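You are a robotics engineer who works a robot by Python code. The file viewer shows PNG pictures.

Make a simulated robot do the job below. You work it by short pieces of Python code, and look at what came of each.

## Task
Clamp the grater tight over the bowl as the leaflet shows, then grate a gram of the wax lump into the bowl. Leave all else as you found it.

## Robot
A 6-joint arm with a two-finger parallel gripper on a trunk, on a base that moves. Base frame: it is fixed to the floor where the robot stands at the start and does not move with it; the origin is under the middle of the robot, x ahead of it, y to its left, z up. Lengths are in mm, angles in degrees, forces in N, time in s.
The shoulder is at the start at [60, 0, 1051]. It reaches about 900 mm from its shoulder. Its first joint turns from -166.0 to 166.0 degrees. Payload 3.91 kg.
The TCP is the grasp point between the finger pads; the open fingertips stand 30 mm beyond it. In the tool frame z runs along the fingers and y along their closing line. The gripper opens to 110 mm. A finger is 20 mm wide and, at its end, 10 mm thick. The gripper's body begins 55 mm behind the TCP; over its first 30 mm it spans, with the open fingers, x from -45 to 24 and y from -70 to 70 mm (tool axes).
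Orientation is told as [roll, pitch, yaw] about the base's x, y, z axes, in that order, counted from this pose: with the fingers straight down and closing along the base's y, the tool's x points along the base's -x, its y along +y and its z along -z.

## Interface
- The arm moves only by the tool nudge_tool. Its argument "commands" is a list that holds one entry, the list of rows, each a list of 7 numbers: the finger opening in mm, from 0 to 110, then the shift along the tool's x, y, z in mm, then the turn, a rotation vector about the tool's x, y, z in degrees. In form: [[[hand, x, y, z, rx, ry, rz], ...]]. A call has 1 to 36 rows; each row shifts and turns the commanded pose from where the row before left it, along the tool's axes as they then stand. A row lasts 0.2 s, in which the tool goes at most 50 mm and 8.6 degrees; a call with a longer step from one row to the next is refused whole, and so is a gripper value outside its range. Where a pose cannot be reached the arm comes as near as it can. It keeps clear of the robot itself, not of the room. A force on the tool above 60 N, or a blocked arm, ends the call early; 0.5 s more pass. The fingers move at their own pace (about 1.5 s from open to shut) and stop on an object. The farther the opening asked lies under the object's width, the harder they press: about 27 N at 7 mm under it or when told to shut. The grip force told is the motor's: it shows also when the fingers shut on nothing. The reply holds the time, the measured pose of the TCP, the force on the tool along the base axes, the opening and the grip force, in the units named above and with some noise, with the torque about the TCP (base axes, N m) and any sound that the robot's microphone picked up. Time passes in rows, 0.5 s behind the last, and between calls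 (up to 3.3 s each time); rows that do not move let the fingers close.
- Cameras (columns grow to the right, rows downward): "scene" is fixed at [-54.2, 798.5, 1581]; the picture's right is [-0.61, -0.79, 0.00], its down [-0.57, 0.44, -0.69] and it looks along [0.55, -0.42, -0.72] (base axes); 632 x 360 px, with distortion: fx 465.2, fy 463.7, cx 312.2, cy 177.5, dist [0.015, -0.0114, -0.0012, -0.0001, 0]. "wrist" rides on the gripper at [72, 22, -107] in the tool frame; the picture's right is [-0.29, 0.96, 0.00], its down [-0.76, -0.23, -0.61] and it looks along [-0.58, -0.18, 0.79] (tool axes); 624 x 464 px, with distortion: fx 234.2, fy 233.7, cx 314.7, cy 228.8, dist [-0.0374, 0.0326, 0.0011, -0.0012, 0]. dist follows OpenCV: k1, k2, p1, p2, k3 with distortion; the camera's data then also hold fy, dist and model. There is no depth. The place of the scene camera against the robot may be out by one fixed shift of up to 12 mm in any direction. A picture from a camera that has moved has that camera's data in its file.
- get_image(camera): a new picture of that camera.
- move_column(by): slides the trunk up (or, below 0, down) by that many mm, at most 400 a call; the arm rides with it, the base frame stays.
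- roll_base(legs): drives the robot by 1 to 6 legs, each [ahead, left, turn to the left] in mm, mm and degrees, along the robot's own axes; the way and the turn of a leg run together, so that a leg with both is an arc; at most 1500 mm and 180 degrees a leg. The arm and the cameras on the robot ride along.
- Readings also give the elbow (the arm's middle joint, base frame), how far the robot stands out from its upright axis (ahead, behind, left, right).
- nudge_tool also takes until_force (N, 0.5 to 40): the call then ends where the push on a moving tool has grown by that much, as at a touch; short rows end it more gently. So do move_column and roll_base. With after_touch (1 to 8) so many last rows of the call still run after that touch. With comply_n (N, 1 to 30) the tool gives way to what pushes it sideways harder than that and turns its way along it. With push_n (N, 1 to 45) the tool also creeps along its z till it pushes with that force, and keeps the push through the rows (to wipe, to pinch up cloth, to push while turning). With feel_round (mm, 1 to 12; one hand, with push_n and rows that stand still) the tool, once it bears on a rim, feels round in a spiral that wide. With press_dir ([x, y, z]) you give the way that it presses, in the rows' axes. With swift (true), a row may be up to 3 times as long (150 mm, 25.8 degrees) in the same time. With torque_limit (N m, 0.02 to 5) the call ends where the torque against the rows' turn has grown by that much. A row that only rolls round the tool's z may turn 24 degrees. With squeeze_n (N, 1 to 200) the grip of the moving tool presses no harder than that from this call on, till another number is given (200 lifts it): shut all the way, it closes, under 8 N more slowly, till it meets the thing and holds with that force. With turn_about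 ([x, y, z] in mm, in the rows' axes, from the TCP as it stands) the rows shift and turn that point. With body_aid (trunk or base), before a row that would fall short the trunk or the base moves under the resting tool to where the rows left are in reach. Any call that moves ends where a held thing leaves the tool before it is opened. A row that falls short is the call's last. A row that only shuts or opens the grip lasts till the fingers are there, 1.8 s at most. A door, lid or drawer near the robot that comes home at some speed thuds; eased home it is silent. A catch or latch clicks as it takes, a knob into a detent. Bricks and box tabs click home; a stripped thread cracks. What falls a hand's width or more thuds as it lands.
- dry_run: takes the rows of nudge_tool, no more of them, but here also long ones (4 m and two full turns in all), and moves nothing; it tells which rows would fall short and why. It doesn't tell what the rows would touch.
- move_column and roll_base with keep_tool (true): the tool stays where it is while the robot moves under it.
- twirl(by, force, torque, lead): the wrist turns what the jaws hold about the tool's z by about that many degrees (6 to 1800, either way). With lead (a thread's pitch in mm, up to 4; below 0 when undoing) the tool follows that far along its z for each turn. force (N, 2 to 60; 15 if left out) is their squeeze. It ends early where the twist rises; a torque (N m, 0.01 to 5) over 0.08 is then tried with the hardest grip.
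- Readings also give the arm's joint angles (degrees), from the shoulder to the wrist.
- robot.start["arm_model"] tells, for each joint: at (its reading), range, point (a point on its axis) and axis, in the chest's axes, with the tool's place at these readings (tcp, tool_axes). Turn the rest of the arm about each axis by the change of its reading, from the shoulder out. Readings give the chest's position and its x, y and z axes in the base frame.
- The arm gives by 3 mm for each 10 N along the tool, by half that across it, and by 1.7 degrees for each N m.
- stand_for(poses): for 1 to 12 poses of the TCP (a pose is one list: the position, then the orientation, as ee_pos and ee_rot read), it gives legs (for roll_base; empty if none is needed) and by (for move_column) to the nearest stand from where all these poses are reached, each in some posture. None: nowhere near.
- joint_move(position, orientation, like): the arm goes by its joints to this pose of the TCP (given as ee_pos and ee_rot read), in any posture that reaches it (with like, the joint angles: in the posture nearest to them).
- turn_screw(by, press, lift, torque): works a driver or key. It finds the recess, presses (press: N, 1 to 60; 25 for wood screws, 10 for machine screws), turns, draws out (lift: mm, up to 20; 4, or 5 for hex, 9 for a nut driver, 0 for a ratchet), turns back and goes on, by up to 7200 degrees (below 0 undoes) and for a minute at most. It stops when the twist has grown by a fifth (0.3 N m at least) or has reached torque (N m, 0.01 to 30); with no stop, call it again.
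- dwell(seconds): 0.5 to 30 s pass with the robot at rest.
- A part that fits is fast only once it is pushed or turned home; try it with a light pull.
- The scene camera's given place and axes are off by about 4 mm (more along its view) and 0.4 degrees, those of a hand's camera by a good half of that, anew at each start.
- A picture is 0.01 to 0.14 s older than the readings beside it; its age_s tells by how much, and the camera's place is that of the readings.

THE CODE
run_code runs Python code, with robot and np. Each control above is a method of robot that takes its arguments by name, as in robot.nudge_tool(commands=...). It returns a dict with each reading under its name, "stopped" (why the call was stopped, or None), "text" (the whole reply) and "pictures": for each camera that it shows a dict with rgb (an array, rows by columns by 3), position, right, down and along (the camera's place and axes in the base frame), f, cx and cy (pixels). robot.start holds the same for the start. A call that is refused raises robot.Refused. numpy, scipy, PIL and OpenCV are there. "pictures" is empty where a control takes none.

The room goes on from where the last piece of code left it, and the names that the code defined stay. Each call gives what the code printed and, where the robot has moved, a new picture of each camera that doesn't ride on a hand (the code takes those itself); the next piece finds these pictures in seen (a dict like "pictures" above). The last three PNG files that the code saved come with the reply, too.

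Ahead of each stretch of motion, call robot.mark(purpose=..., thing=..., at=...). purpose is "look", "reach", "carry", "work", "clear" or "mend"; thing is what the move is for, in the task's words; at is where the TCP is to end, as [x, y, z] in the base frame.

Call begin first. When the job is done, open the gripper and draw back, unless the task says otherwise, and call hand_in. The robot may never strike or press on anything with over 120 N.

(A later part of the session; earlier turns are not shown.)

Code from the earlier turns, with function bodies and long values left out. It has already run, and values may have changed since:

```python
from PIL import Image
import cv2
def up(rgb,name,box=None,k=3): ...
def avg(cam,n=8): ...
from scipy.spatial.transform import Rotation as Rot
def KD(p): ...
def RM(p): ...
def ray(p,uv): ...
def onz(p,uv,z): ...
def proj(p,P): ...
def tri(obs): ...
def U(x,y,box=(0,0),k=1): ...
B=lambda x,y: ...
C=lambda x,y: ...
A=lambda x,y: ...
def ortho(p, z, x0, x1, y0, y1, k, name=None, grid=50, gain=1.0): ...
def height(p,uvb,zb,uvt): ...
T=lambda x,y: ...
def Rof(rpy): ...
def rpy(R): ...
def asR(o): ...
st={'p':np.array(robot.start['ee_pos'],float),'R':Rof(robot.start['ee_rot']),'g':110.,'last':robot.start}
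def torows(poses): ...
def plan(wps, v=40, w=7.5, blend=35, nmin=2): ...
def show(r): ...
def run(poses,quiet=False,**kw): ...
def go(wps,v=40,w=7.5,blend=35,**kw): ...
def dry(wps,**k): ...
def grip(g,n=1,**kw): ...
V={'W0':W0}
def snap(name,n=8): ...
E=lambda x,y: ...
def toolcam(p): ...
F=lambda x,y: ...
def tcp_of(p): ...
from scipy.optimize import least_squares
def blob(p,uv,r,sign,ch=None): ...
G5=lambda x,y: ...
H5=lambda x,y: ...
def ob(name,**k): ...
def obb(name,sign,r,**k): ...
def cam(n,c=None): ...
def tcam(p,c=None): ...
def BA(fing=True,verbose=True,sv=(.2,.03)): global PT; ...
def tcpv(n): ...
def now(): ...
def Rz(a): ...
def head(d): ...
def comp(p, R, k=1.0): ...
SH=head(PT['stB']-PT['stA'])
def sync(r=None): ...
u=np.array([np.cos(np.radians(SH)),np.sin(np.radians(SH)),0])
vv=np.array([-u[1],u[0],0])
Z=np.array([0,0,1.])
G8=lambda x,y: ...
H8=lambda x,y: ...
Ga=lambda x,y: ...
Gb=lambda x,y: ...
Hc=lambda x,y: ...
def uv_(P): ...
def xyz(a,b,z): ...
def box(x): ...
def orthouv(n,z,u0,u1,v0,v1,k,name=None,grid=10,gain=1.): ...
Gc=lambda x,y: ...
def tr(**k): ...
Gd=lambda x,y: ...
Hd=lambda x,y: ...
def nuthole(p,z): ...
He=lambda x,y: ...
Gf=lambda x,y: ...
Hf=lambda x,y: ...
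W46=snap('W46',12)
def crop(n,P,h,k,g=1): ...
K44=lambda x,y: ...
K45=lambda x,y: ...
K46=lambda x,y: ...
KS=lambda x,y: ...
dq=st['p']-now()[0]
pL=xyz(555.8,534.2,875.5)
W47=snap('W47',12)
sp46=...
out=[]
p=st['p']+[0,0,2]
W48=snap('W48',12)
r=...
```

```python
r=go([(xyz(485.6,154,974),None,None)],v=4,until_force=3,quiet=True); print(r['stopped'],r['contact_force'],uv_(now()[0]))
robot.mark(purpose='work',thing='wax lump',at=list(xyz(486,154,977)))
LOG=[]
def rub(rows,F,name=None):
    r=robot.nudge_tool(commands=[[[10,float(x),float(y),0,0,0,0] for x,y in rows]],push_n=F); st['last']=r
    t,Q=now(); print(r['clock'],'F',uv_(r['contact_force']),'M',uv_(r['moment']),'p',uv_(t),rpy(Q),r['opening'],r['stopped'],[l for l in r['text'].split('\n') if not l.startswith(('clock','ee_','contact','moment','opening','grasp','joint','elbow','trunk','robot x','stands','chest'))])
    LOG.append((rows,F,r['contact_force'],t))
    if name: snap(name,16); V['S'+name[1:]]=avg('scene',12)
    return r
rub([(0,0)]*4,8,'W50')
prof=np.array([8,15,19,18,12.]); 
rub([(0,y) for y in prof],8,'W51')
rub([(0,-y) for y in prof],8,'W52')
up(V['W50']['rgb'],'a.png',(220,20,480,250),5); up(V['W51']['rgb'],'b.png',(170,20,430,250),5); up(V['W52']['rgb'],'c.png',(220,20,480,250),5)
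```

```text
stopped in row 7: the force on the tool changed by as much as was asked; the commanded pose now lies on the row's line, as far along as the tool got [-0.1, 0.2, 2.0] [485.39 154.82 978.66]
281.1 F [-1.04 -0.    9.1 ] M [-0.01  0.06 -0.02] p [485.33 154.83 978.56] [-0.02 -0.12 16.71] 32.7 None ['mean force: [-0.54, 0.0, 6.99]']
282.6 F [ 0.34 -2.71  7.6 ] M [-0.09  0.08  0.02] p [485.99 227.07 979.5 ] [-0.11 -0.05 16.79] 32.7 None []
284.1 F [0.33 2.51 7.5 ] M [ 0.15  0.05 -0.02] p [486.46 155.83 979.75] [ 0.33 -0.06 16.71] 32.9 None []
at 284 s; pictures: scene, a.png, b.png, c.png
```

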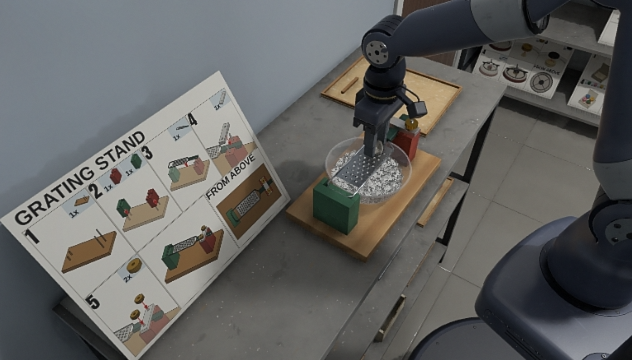

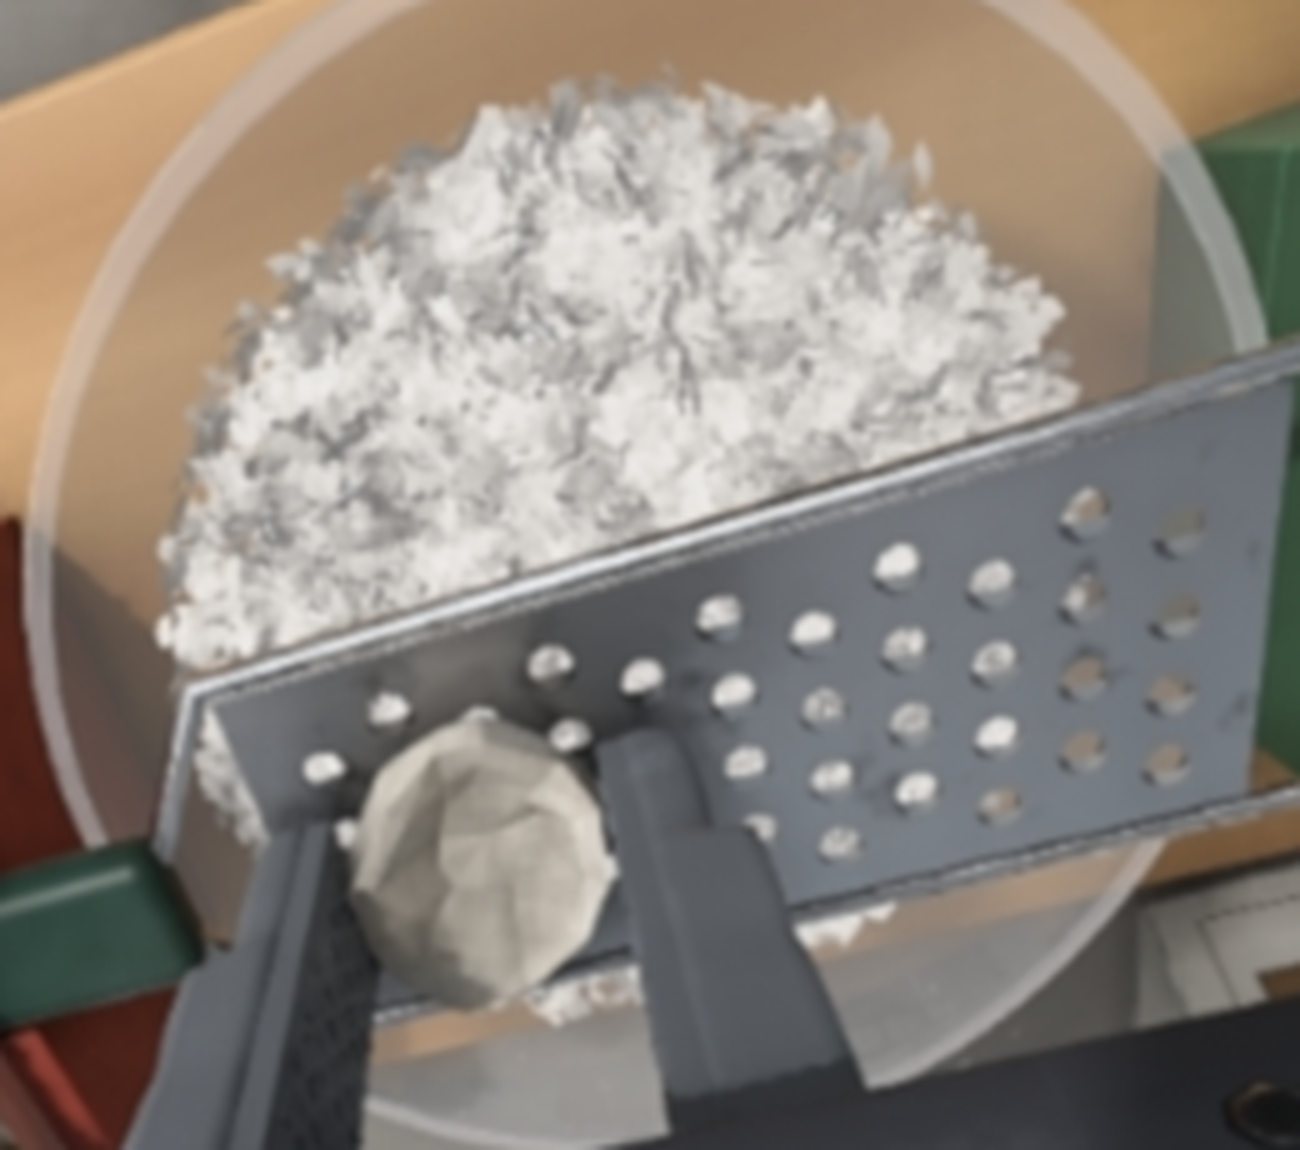

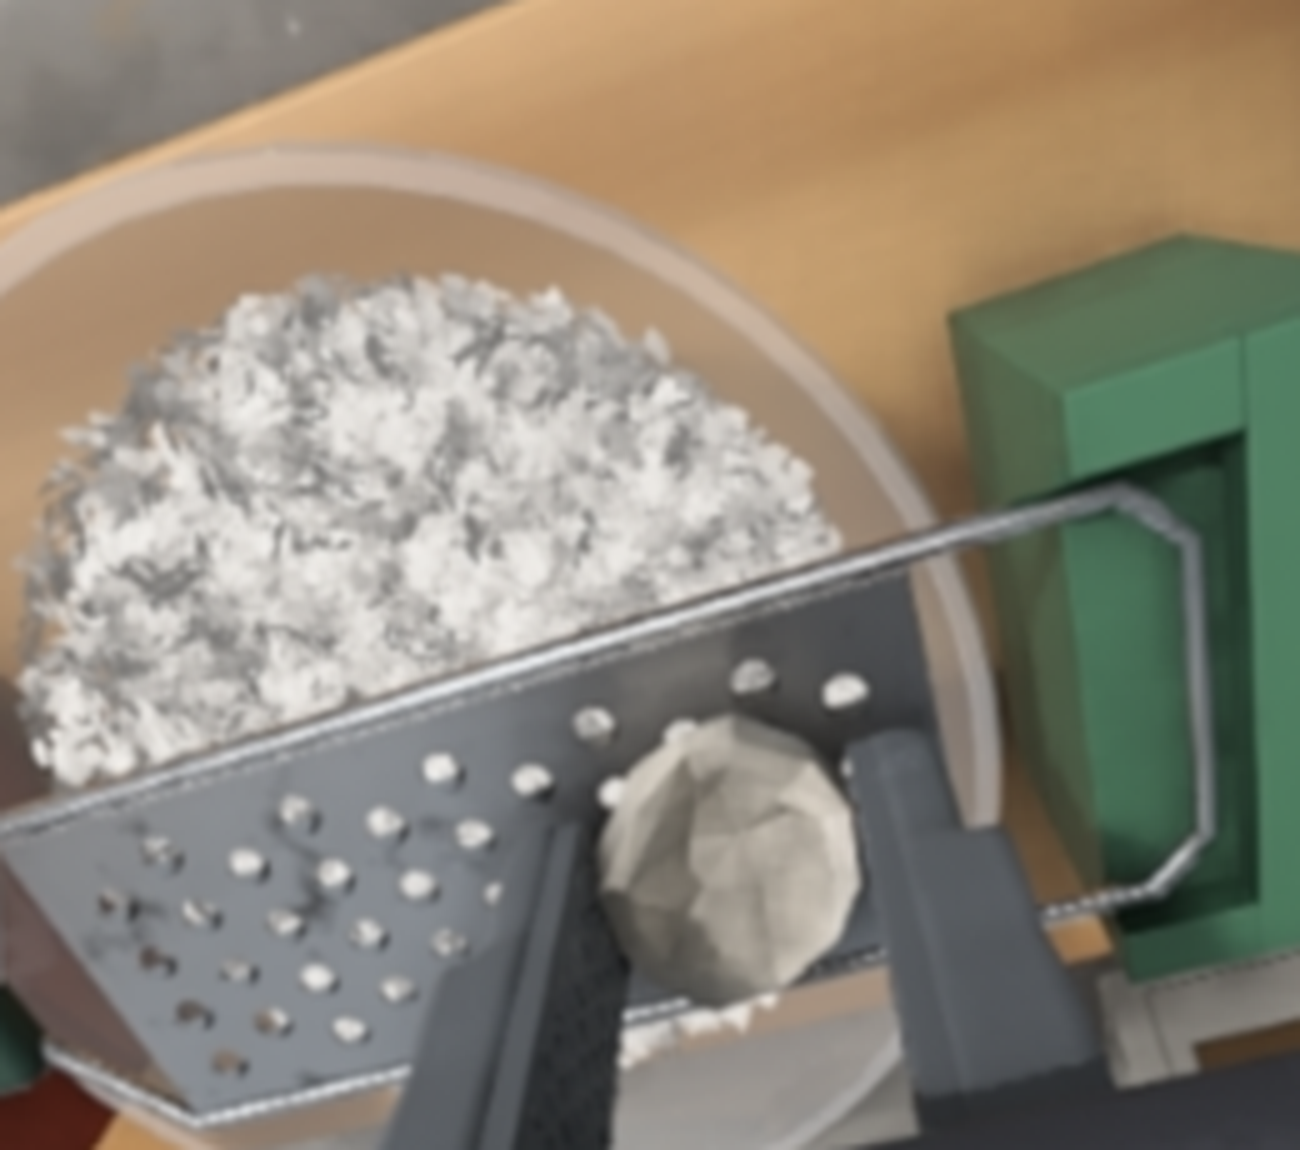

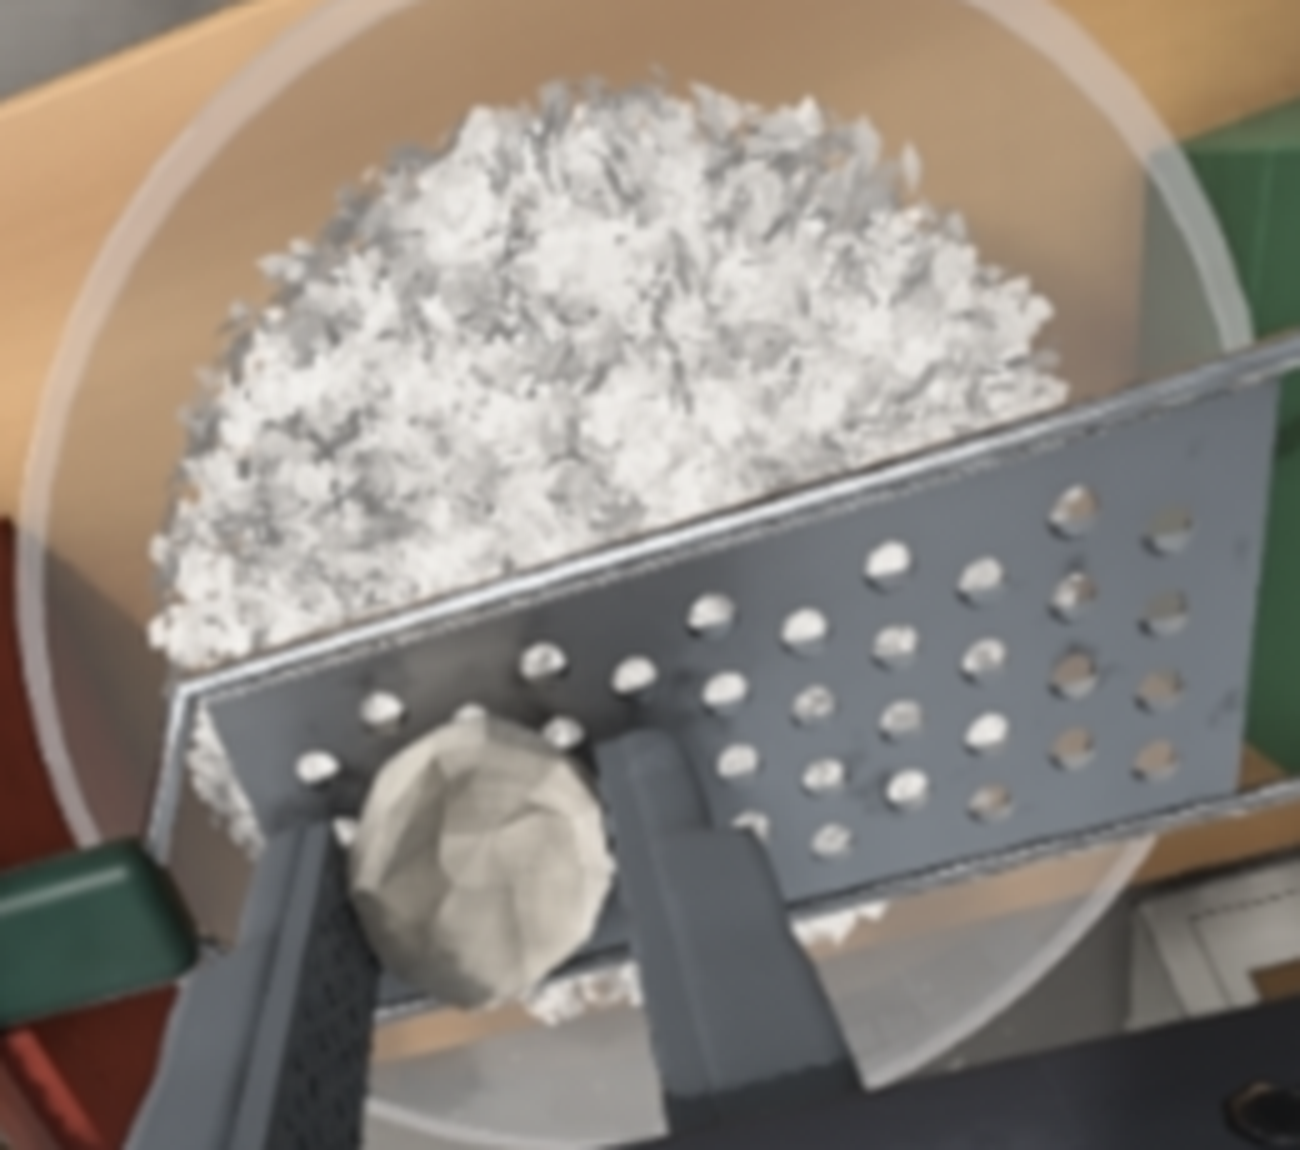

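```python
from scipy.ndimage import map_coordinates, gaussian_filter
def rays(p):
    K,D=KD(p); h,w_=p['rgb'].shape[:2]; g=np.stack(np.meshgrid(np.arange(w_),np.arange(h)),-1).reshape(-1,1,2).astype(float)
    n=cv2.undistortPoints(g,K,D)[:,0]; return (np.c_[n,np.ones(len(n))]@RM(p)).reshape(h,w_,3)
def fproj(p,P):
    c=(P-p['position'])@RM(p).T; a=c[:,0]/c[:,2]; b=c[:,1]/c[:,2]; r=a*a+b*b; k1,k2,p1,p2,k3=p['dist']; g=1+k1*r+k2*r*r
    return np.c_[(a*g+2*p1*a*b+p2*(r+2*a*a))*p['f']+p['cx'],(b*g+p1*(r+2*b*b)+2*p2*a*b)*p['fy']+p['cy']]
def hp(rgb):
    g=np.log(rgb.mean(2)+10); return gaussian_filter(g,.8)-gaussian_filter(g,2.5)
c0=cam('W50'); D0=rays(c0); Muv=np.array([u,vv,Z]); o0=Muv@c0['position']; Du=D0@Muv.T
def hit(z): return o0+Du*((z-o0[2])/Du[...,2:3])
P3=np.full(Du.shape,np.nan)
def put(z,f):
    P=hit(z); m=f(P[...,0],P[...,1])&(Du[...,2]<0); P3[m]=P[m]
put(861.8,lambda a,b:(abs(a-391)<6)&(b>10)&(b<110)|(abs(b-13)<6)&(a>388)&(a<480))
put(939.5,lambda a,b:(a>456)&(a<515)&(b>123)&(b<257))
put(945,lambda a,b:(a>440)&(a<530)&(b>290)&(b<315)|(a>472)&(a<500)&(b>85)&(b<113)|(a>472)&(a<502)&(b>10)&(b<25))
put(969,lambda a,b:(np.hypot(a-456.4,b-62)<16)|(np.hypot(a-514.3,b-62)<16))
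hand=np.zeros(Du.shape[:2],np.uint8)
cv2.fillPoly(hand,[np.int32([(0,464),(100,345),(145,288),(228,266),(250,208),(270,181),(288,178),(300,162),(318,157),(335,165),(352,161),(366,180),(378,182),(398,232),(500,212),(560,268),(624,320),(624,464)])],1)
h0=hp(V['W50']['rgb']); gm=np.hypot(*np.gradient(h0)); msk=np.isfinite(P3[...,0])&(hand==0)&(gm>.012); msk[:6]=0; msk[:,-6:]=0
PP=P3[msk]@Muv; I0=h0[msk]; t50,R50=tcp_of(V['W50'])
yy,xx=np.mgrid[:464,:624]; lm=np.hypot(xx-316,yy-193)<22
def wear(n):
    h1=hp(V[n]['rgb']); t,R=tcp_of(V[n])
    def res(x):
        q=dict(c0); Rr=Rot.from_rotvec(x[3:]@Muv,degrees=True).as_matrix()@R50; tt=t50+R50@[0,0,38]+x[:3]@Muv-Rr@[0,0,38]
        tcm=tcam(c0); q['position']=tt+Rr@tcm['position']; q['right'],q['down'],q['along']=RM(tcm)@Rr.T
        c=fproj(q,PP); return map_coordinates(h1,[c[:,1],c[:,0]],order=3,mode='nearest')-I0
    best=None
    for x0 in (np.r_[Muv@(t-t50),0,0,0]+1e-2,np.zeros(6)+1e-2):
        s=least_squares(res,x0,loss='soft_l1',f_scale=.01,x_scale=[1,1,1,.3,.3,.3],max_nfev=30)
        if best is None or s.cost<best.cost: best=s
    s2=least_squares(lambda x:map_coordinates(h1,[yy[lm]+x[1]+x[2]*(xx[lm]-316)/57.3,xx[lm]+x[0]-x[2]*(yy[lm]-193)/57.3],order=3)-h0[lm],[.01,.01,.01],loss='soft_l1',f_scale=.005)
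    print(n,'hand vs stand',best.x,'cost',round(best.cost,2),'lump px',s2.x); return best.x,s2.x
for n in ('W49','W52'): wear(n)
cyc=[(0,y) for y in prof]+[(0,-y) for y in prof]
rub(cyc*3,9,'W53'); wear('W53')
im=V['W50']['rgb'].copy(); im[msk]=[0,255,0]; up(im,'a.png',None,2); up(V['W53']['rgb'],'c.png',(220,20,480,250),5)
d=(V['S53']['rgb']-V['S50']['rgb']).mean(2); up(np.dstack([128+d*3]*3),'b.png',(270,100,460,275),6)
```

```text
W49 hand vs stand [ 0.62  1.3  13.45  0.03  0.07 -0.02] cost 2.56 lump px [-0.01  0.01 -0.05]
W52 hand vs stand [ 0.28  0.9   0.42  0.32  0.03 -0.02] cost 0.81 lump px [ 0.18 -0.3   0.33]
290.5 F [-0.32  3.12  7.  ] M [ 0.18  0.02 -0.02] p [487.33 155.85 980.1 ] [ 0.44 -0.05 16.76] 32.3 None []
W53 hand vs stand [-0.05  0.87  1.17  0.44  0.08 -0.03] cost 0.91 lump px [ 0.12 -0.82  1.35]
at 291 s; pictures: scene, a.png, c.png, b.png
```

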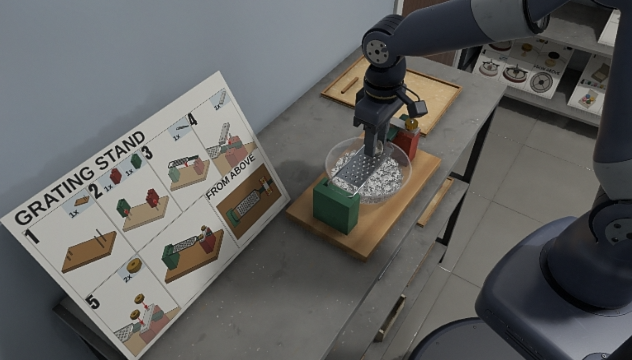

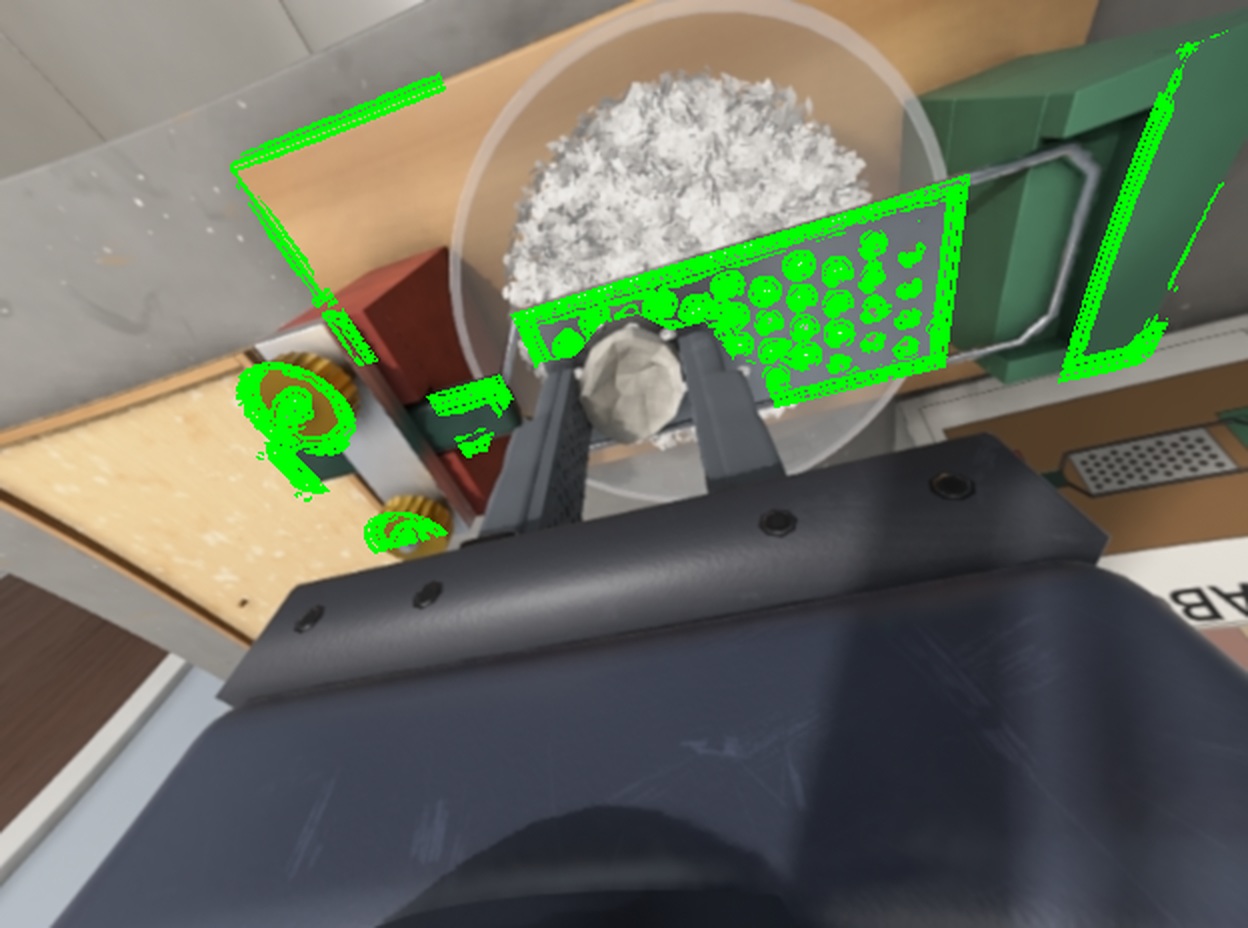

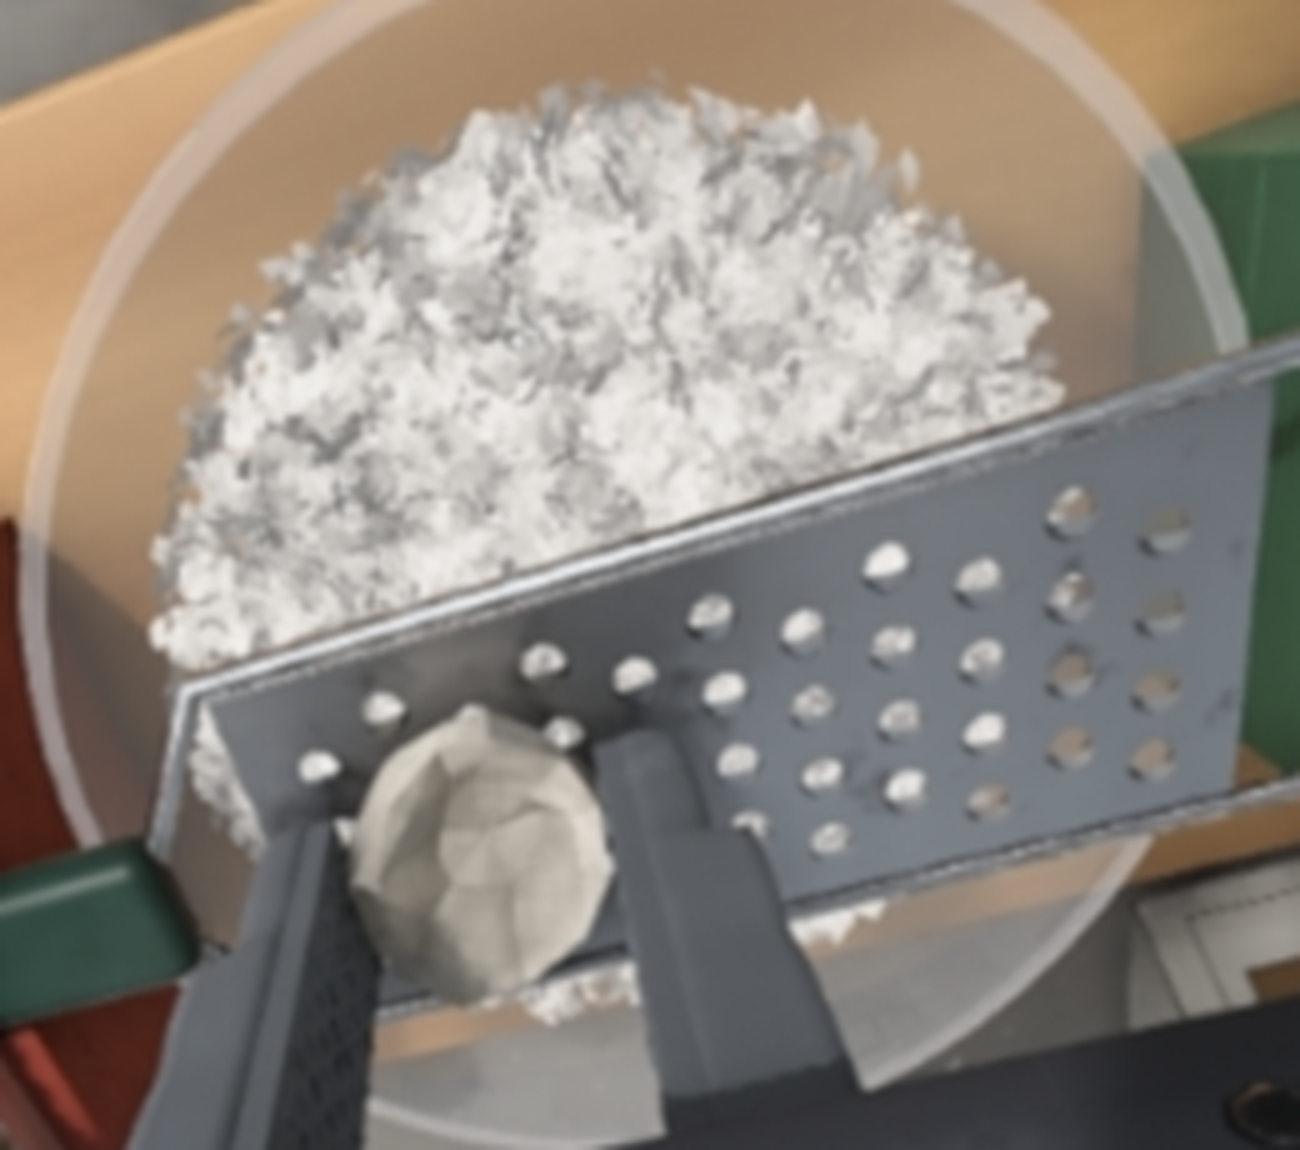

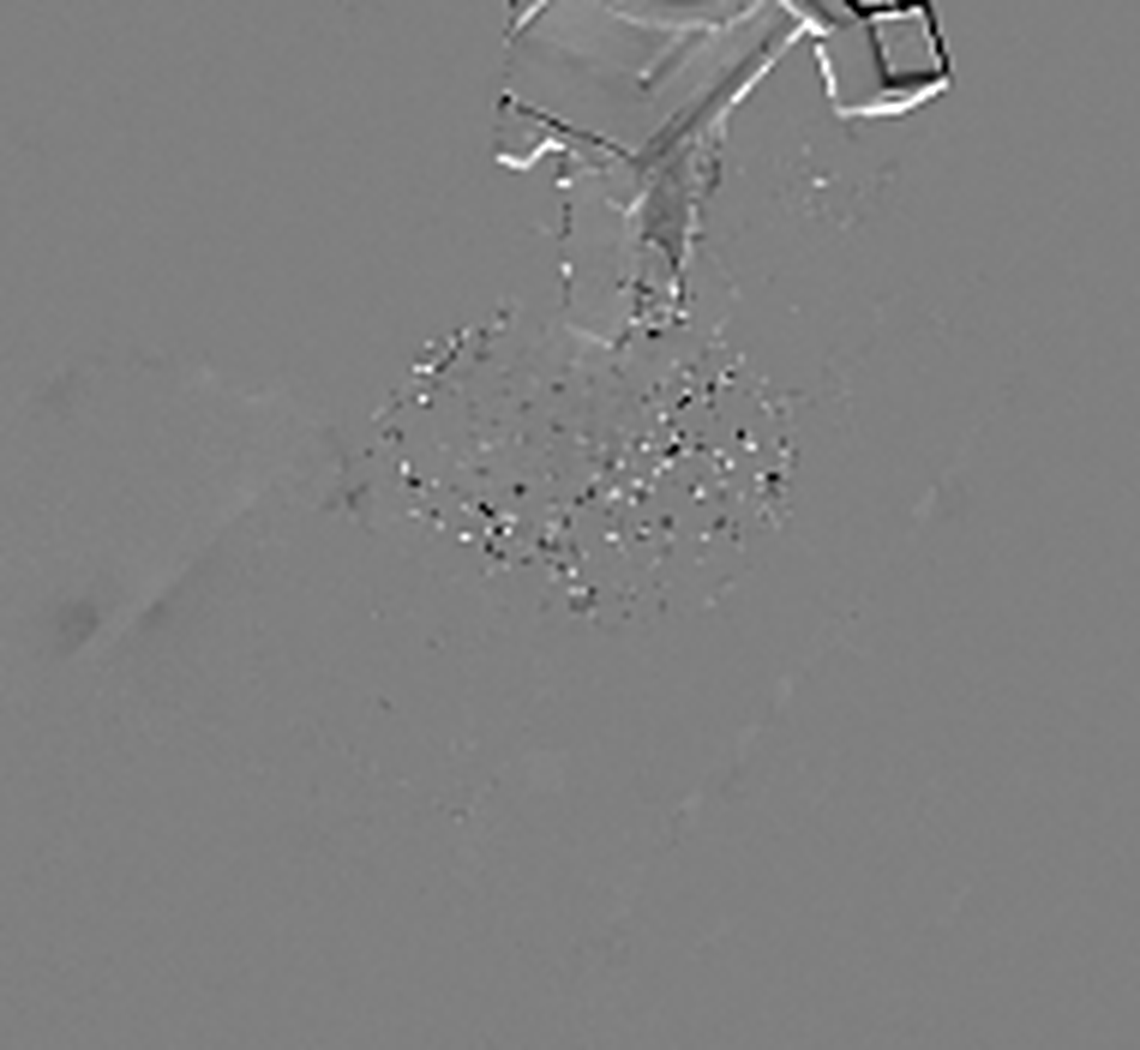

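```python
print('heap',tr(W50=U(822,103,(220,20),5),W51=U(552,290,(170,20),5)),tr(W50=U(277,264,(220,20),5),W51=U(66,435,(170,20),5)),tr(W50=U(620,510,(220,20),5),W51=U(385,630,(170,20),5)))
V['S53']=avg('scene',24)
def dif(a,b,k=4):
    q=cam(a); q['rgb']=np.dstack([128+k*(V[a]['rgb']-V[b]['rgb']).mean(2)]*3); return q
ims=[orthouv(n,897,410,570,95,275,4,grid=20) for n in (cam('S49'),cam('S53'),dif('S50','S49'),dif('S53','S50'))]
Image.fromarray(np.vstack([np.hstack(ims[:2]),np.hstack(ims[2:])])).save('a.png')
Image.fromarray(np.hstack([ortho(tcam(V[w_]),20,-25,28,-20,20,12,None,5,1.1) for w_ in ('W50','W52','W53')])).save('b.png')
```

```text
heap (array([423.3 , 219.08, 891.03]), [0.11, 0.11]) (array([419.2 , 146.06, 897.68]), [0.31, 0.31]) (array([456.97, 182.48, 911.79]), [1.68, 1.68])
at 291 s; pictures: a.png, b.png
```

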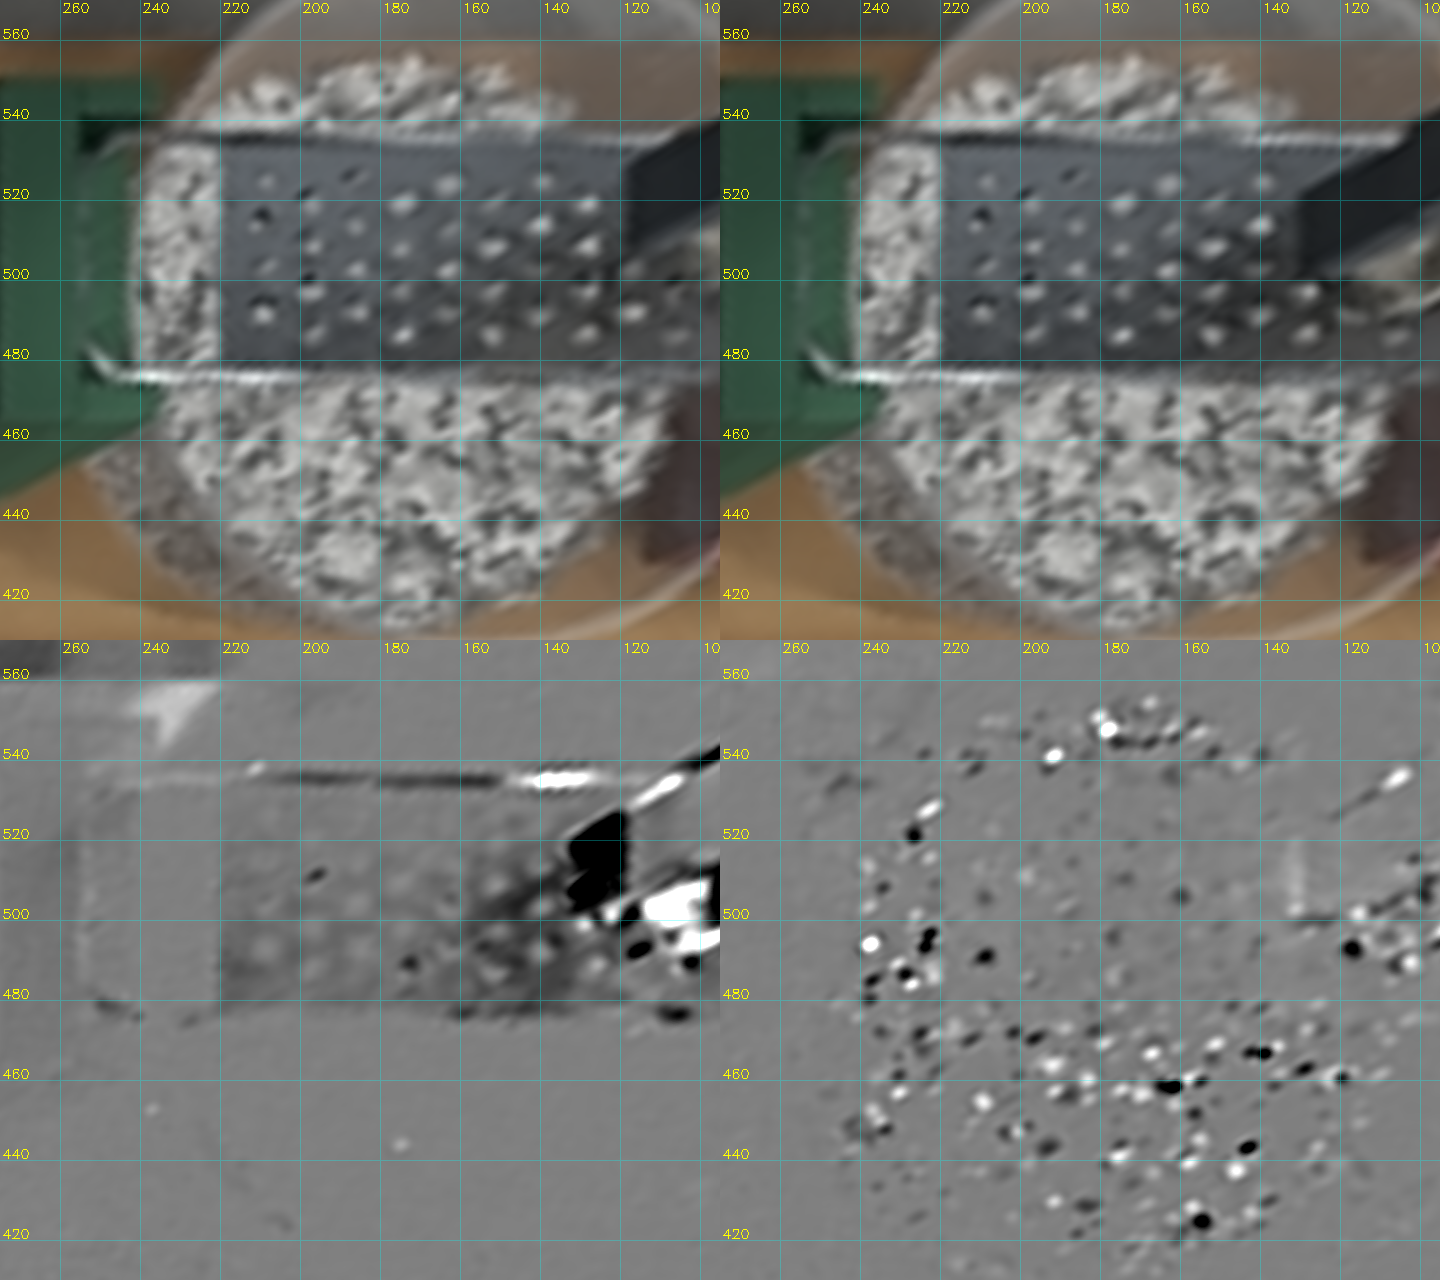

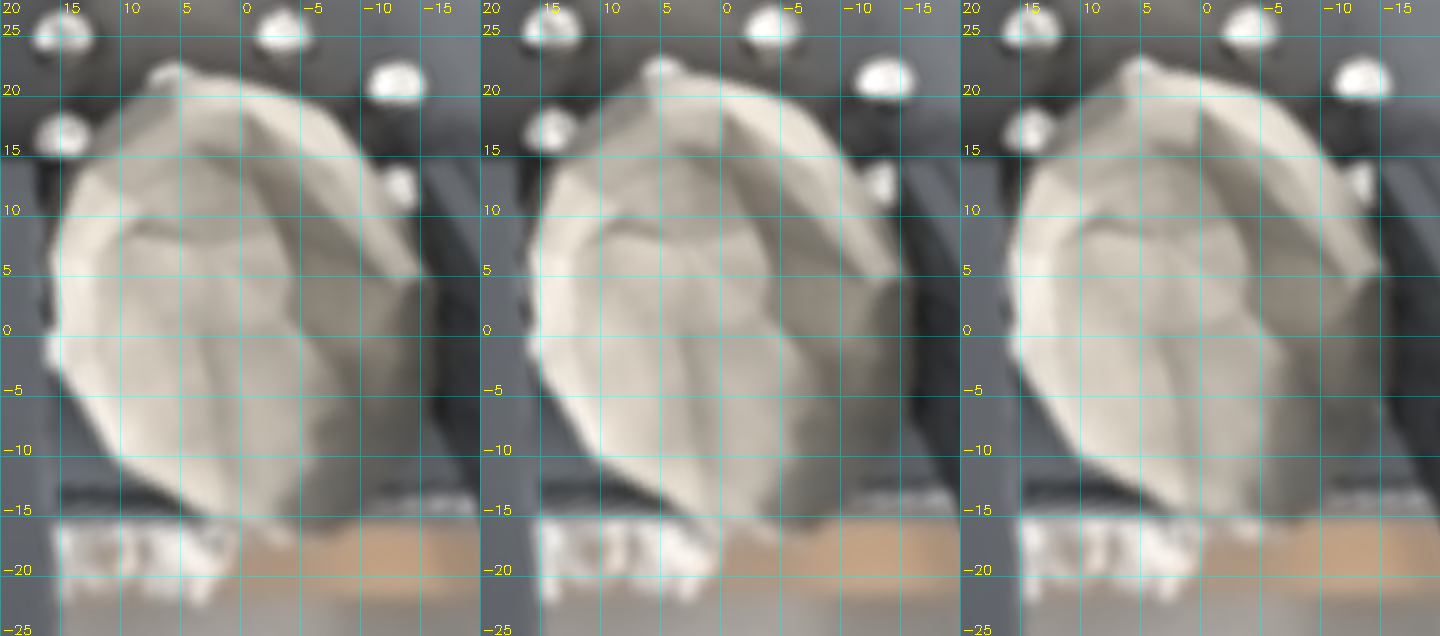

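```python
def dimg(a,b,box=(300,105,430,240),k=5):
    d=(V[a]['rgb']-V[b]['rgb']).mean(2); return np.array(Image.fromarray(np.clip(128+d*6,0,255).astype(np.uint8)).crop(box).resize(((box[2]-box[0])*k,(box[3]-box[1])*k),Image.NEAREST))
Image.fromarray(np.vstack([np.hstack([dimg('S51','S50'),dimg('S52','S51')]),np.hstack([dimg('S52','S50'),dimg('S53','S52')])])).save('a.png')
hm=np.zeros((360,632),np.uint8); cv2.fillPoly(hm,[np.int32(proj(cam('S49'),[xyz(a,b,899) for a,b in [(470,230),(470,125),(440,125),(418,160),(418,195),(440,225)]]))],1)
def hshift(a,b,m=hm):
    A_=gaussian_filter(V[a]['rgb'].mean(2),.8); B_=gaussian_filter(V[b]['rgb'].mean(2),.8); gy,gx=np.gradient((A_+B_)/2); k=m>0
    s=np.linalg.lstsq(np.c_[-gx[k],-gy[k],np.ones(k.sum())],(A_-B_)[k],rcond=None)[0]
    d=(V[a]['rgb']-V[b]['rgb']).mean(2)[k]; print(a,b,'shift px',(s[:2]*100).round(1)/100*1000,'/1000 changed',(abs(d-np.median(d))>8).sum(),'of',k.sum())
for a_,b_ in [('S49','S43'),('S50','S49'),('S51','S50'),('S52','S51'),('S52','S50'),('S53','S52'),('S53','S50'),('S31','S23')]: hshift(a_,b_)
```

```text
S49 S43 shift px [-1. -2.] /1000 changed 0 of 878
S50 S49 shift px [ 2. -1.] /1000 changed 1 of 878
S51 S50 shift px [-5. -7.] /1000 changed 12 of 878
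S52 S51 shift px [-1. -2.] /1000 changed 8 of 878
S52 S50 shift px [-7. -9.] /1000 changed 21 of 878
S53 S52 shift px [-16. -48.] /1000 changed 87 of 878
S53 S50 shift px [-23. -54.] /1000 changed 106 of 878
S31 S23 shift px [102.  -5.] /1000 changed 333 of 878
at 291 s; pictures: a.png
```

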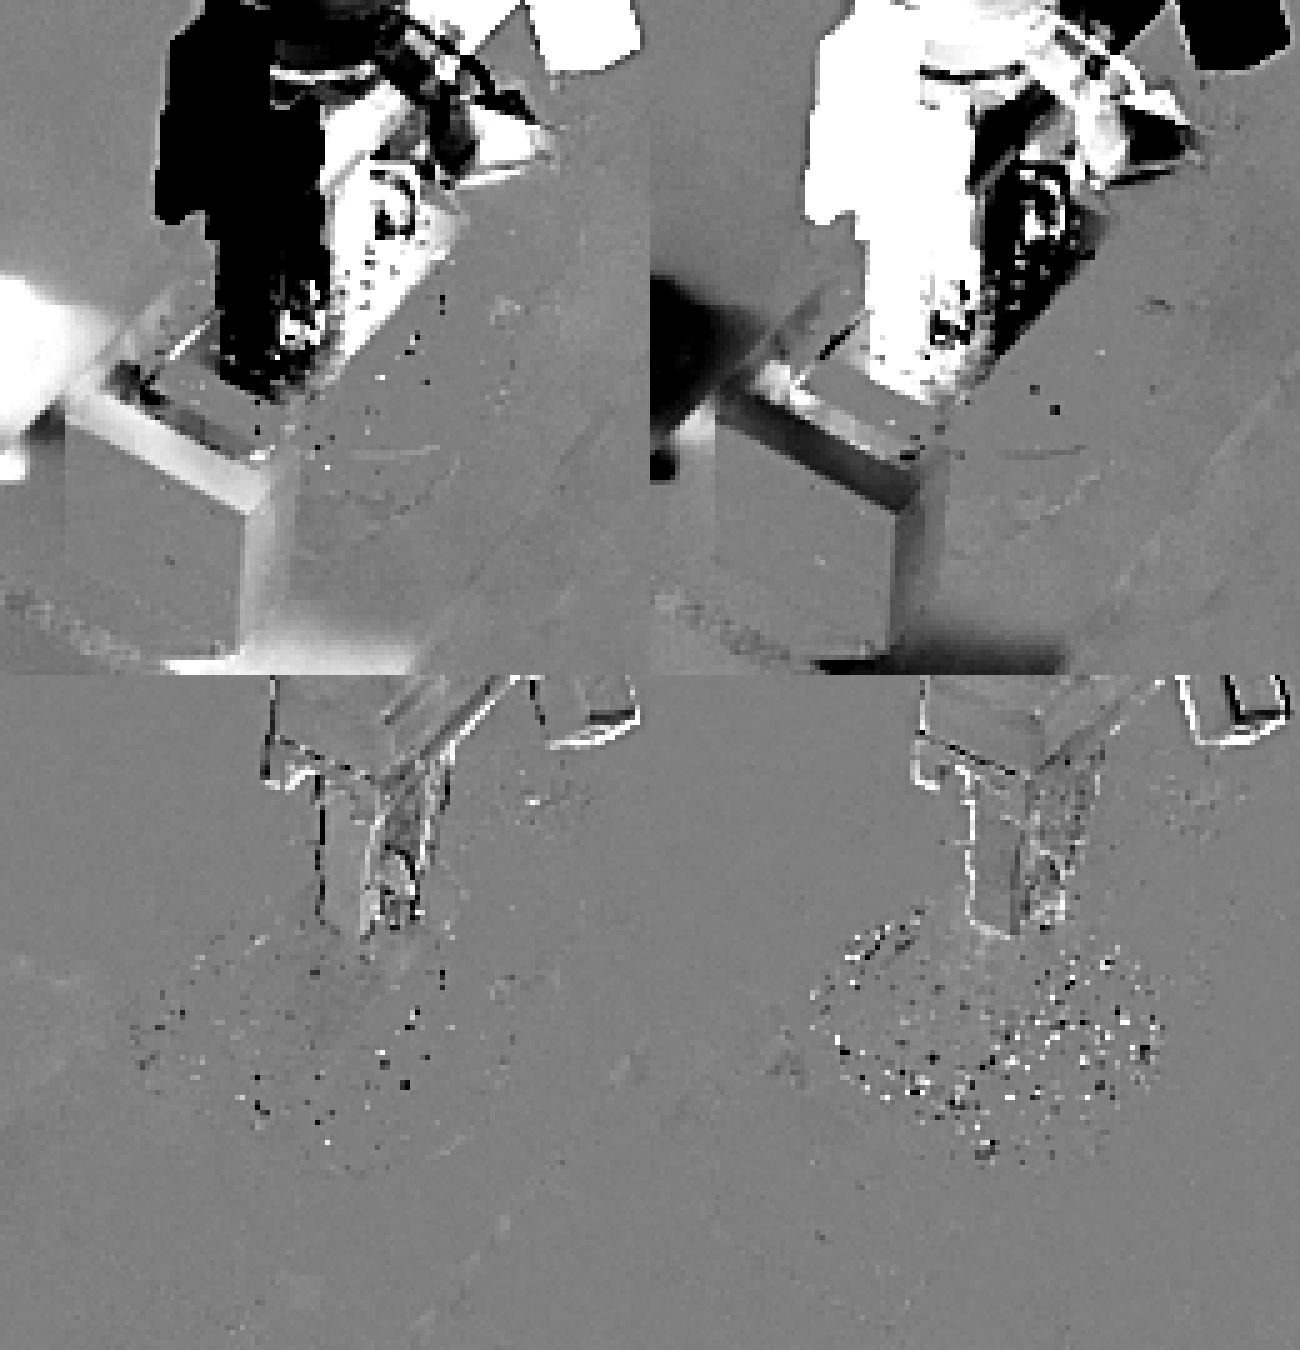

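```python
cS=cam('S49')
def mk(poly,z=899):
    m=np.zeros((360,632),np.uint8); cv2.fillPoly(m,[np.int32(np.round(proj(cS,[xyz(a,b,z) for a,b in poly])))],1); return m
regs={'near-in':[(471,205),(471,150),(448,150),(448,205)],'near-out':[(446,205),(446,145),(424,150),(416,178),(424,205)],'near-left':[(471,232),(471,207),(430,207),(450,228)],'near-right':[(471,148),(471,112),(445,118),(428,143)],
'far':[(540,210),(540,145),(552,160),(554,185)],'gap':[(482,238),(482,223),(530,223),(525,234)],'wall':[(455,248),(455,234),(420,205),(412,210),(430,235)]}
J=np.array([(proj(cS,xyz(460,180,899)+d)-proj(cS,xyz(460,180,899)))[0] for d in (u,vv,Z)]); print('px per mm u,v,z',J)
for n,pl in regs.items():
    print(n,end=' '); hshift('S53','S50',mk(pl,897))
rim=np.zeros((360,632),np.uint8); th=np.radians(np.r_[np.arange(110,250,3)]); cv2.polylines(rim,[np.int32(np.round(proj(cS,[xyz(485.5+84.7*np.cos(t_),178.3+84.7*np.sin(t_),923) for t_ in th])))],False,1,4); print('rim',end=' '); hshift('S53','S50',rim)
def lumpaff(n,rad=21):
    h1=hp(V[n]['rgb']); m=np.hypot(xx-316,yy-193)<rad; X=xx[m]-316.; Y=yy[m]-193.
    s=least_squares(lambda x:map_coordinates(h1,[yy[m]+x[1]+(x[4]*X+x[5]*Y)/100,xx[m]+x[0]+(x[2]*X+x[3]*Y)/100],order=3)-h0[m],np.zeros(6)+.01,loss='soft_l1',f_scale=.005); print(n,s.x)
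for n in ('W49','W51','W52','W53'): lumpaff(n); lumpaff(n,24)
```

```text
px per mm u,v,z [[-0.43 -0.21]
 [-0.25  0.29]
 [ 0.05 -0.34]]
near-in S53 S50 shift px [-21. -98.] /1000 changed 37 of 252
near-out S53 S50 shift px [-22. -25.] /1000 changed 32 of 303
near-left S53 S50 shift px [-71.  39.] /1000 changed 16 of 164
near-right S53 S50 shift px [-14. -79.] /1000 changed 19 of 195
far S53 S50 shift px [27. -4.] /1000 changed 17 of 115
gap S53 S50 shift px [ 41. -13.] /1000 changed 23 of 139
wall S53 S50 shift px [-94.  59.] /1000 changed 10 of 176
rim S53 S50 shift px [-7.  3.] /1000 changed 7 of 453
W49 [0.   0.04 0.07 0.08 0.19 0.41]
W49 [0.01 0.02 0.04 0.21 0.25 0.41]
W51 [ 0.14 -0.22 -0.34  1.28  0.41 -1.67]
W51 [ 0.15 -0.2  -0.45  1.19  0.74 -1.13]
W52 [ 0.16 -0.27  0.08 -1.3  -0.17  0.53]
W52 [ 0.16 -0.28  0.03 -0.71 -0.2   0.22]
W53 [ 0.07 -0.86 -0.46 -2.85  1.5  -0.65]
W53 [ 0.09 -0.8  -0.19 -2.12  0.84 -0.48]
at 291 s; pictures: none, as the robot has not moved
```

```python
rub([(0.15,y) for x,y in cyc]+cyc*2,13,'W54'); wear('W54'); lumpaff('W54')
for n,pl in regs.items():
    print(n,end=' '); hshift('S54','S50',mk(pl,897))
print('rim',end=' '); hshift('S54','S50',rim); hshift('S54','S53'); hshift('S54','S50')
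Image.fromarray(np.hstack([dimg('S54','S53'),dimg('S54','S50')])).save('a.png'); up(V['W54']['rgb'],'c.png',(220,20,480,250),5)
```

```text
297.0 F [ 0.63  3.88 12.4 ] M [ 0.29  0.04 -0.04] p [484.77 156.47 979.79] [ 0.63 -0.26 16.69] 32.6 None []
W54 hand vs stand [-0.86  2.35  0.33  0.62 -0.07 -0.03] cost 1.15 lump px [-0.44 -0.86  2.05]
W54 [-0.49 -0.85  0.6  -4.37  1.84  0.09]
near-in S54 S50 shift px [-33. -41.] /1000 changed 33 of 252
near-out S54 S50 shift px [-14. -51.] /1000 changed 32 of 303
near-left S54 S50 shift px [-124.   31.] /1000 changed 23 of 164
near-right S54 S50 shift px [  2. -81.] /1000 changed 24 of 195
far S54 S50 shift px [38. 76.] /1000 changed 15 of 115
gap S54 S50 shift px [-39. -59.] /1000 changed 19 of 139
wall S54 S50 shift px [-55.  54.] /1000 changed 8 of 176
rim S54 S50 shift px [7. 4.] /1000 changed 6 of 453
S54 S53 shift px [-17.   9.] /1000 changed 44 of 878
S54 S50 shift px [-37. -41.] /1000 changed 110 of 878
at 297 s; pictures: scene, a.png, c.png
```

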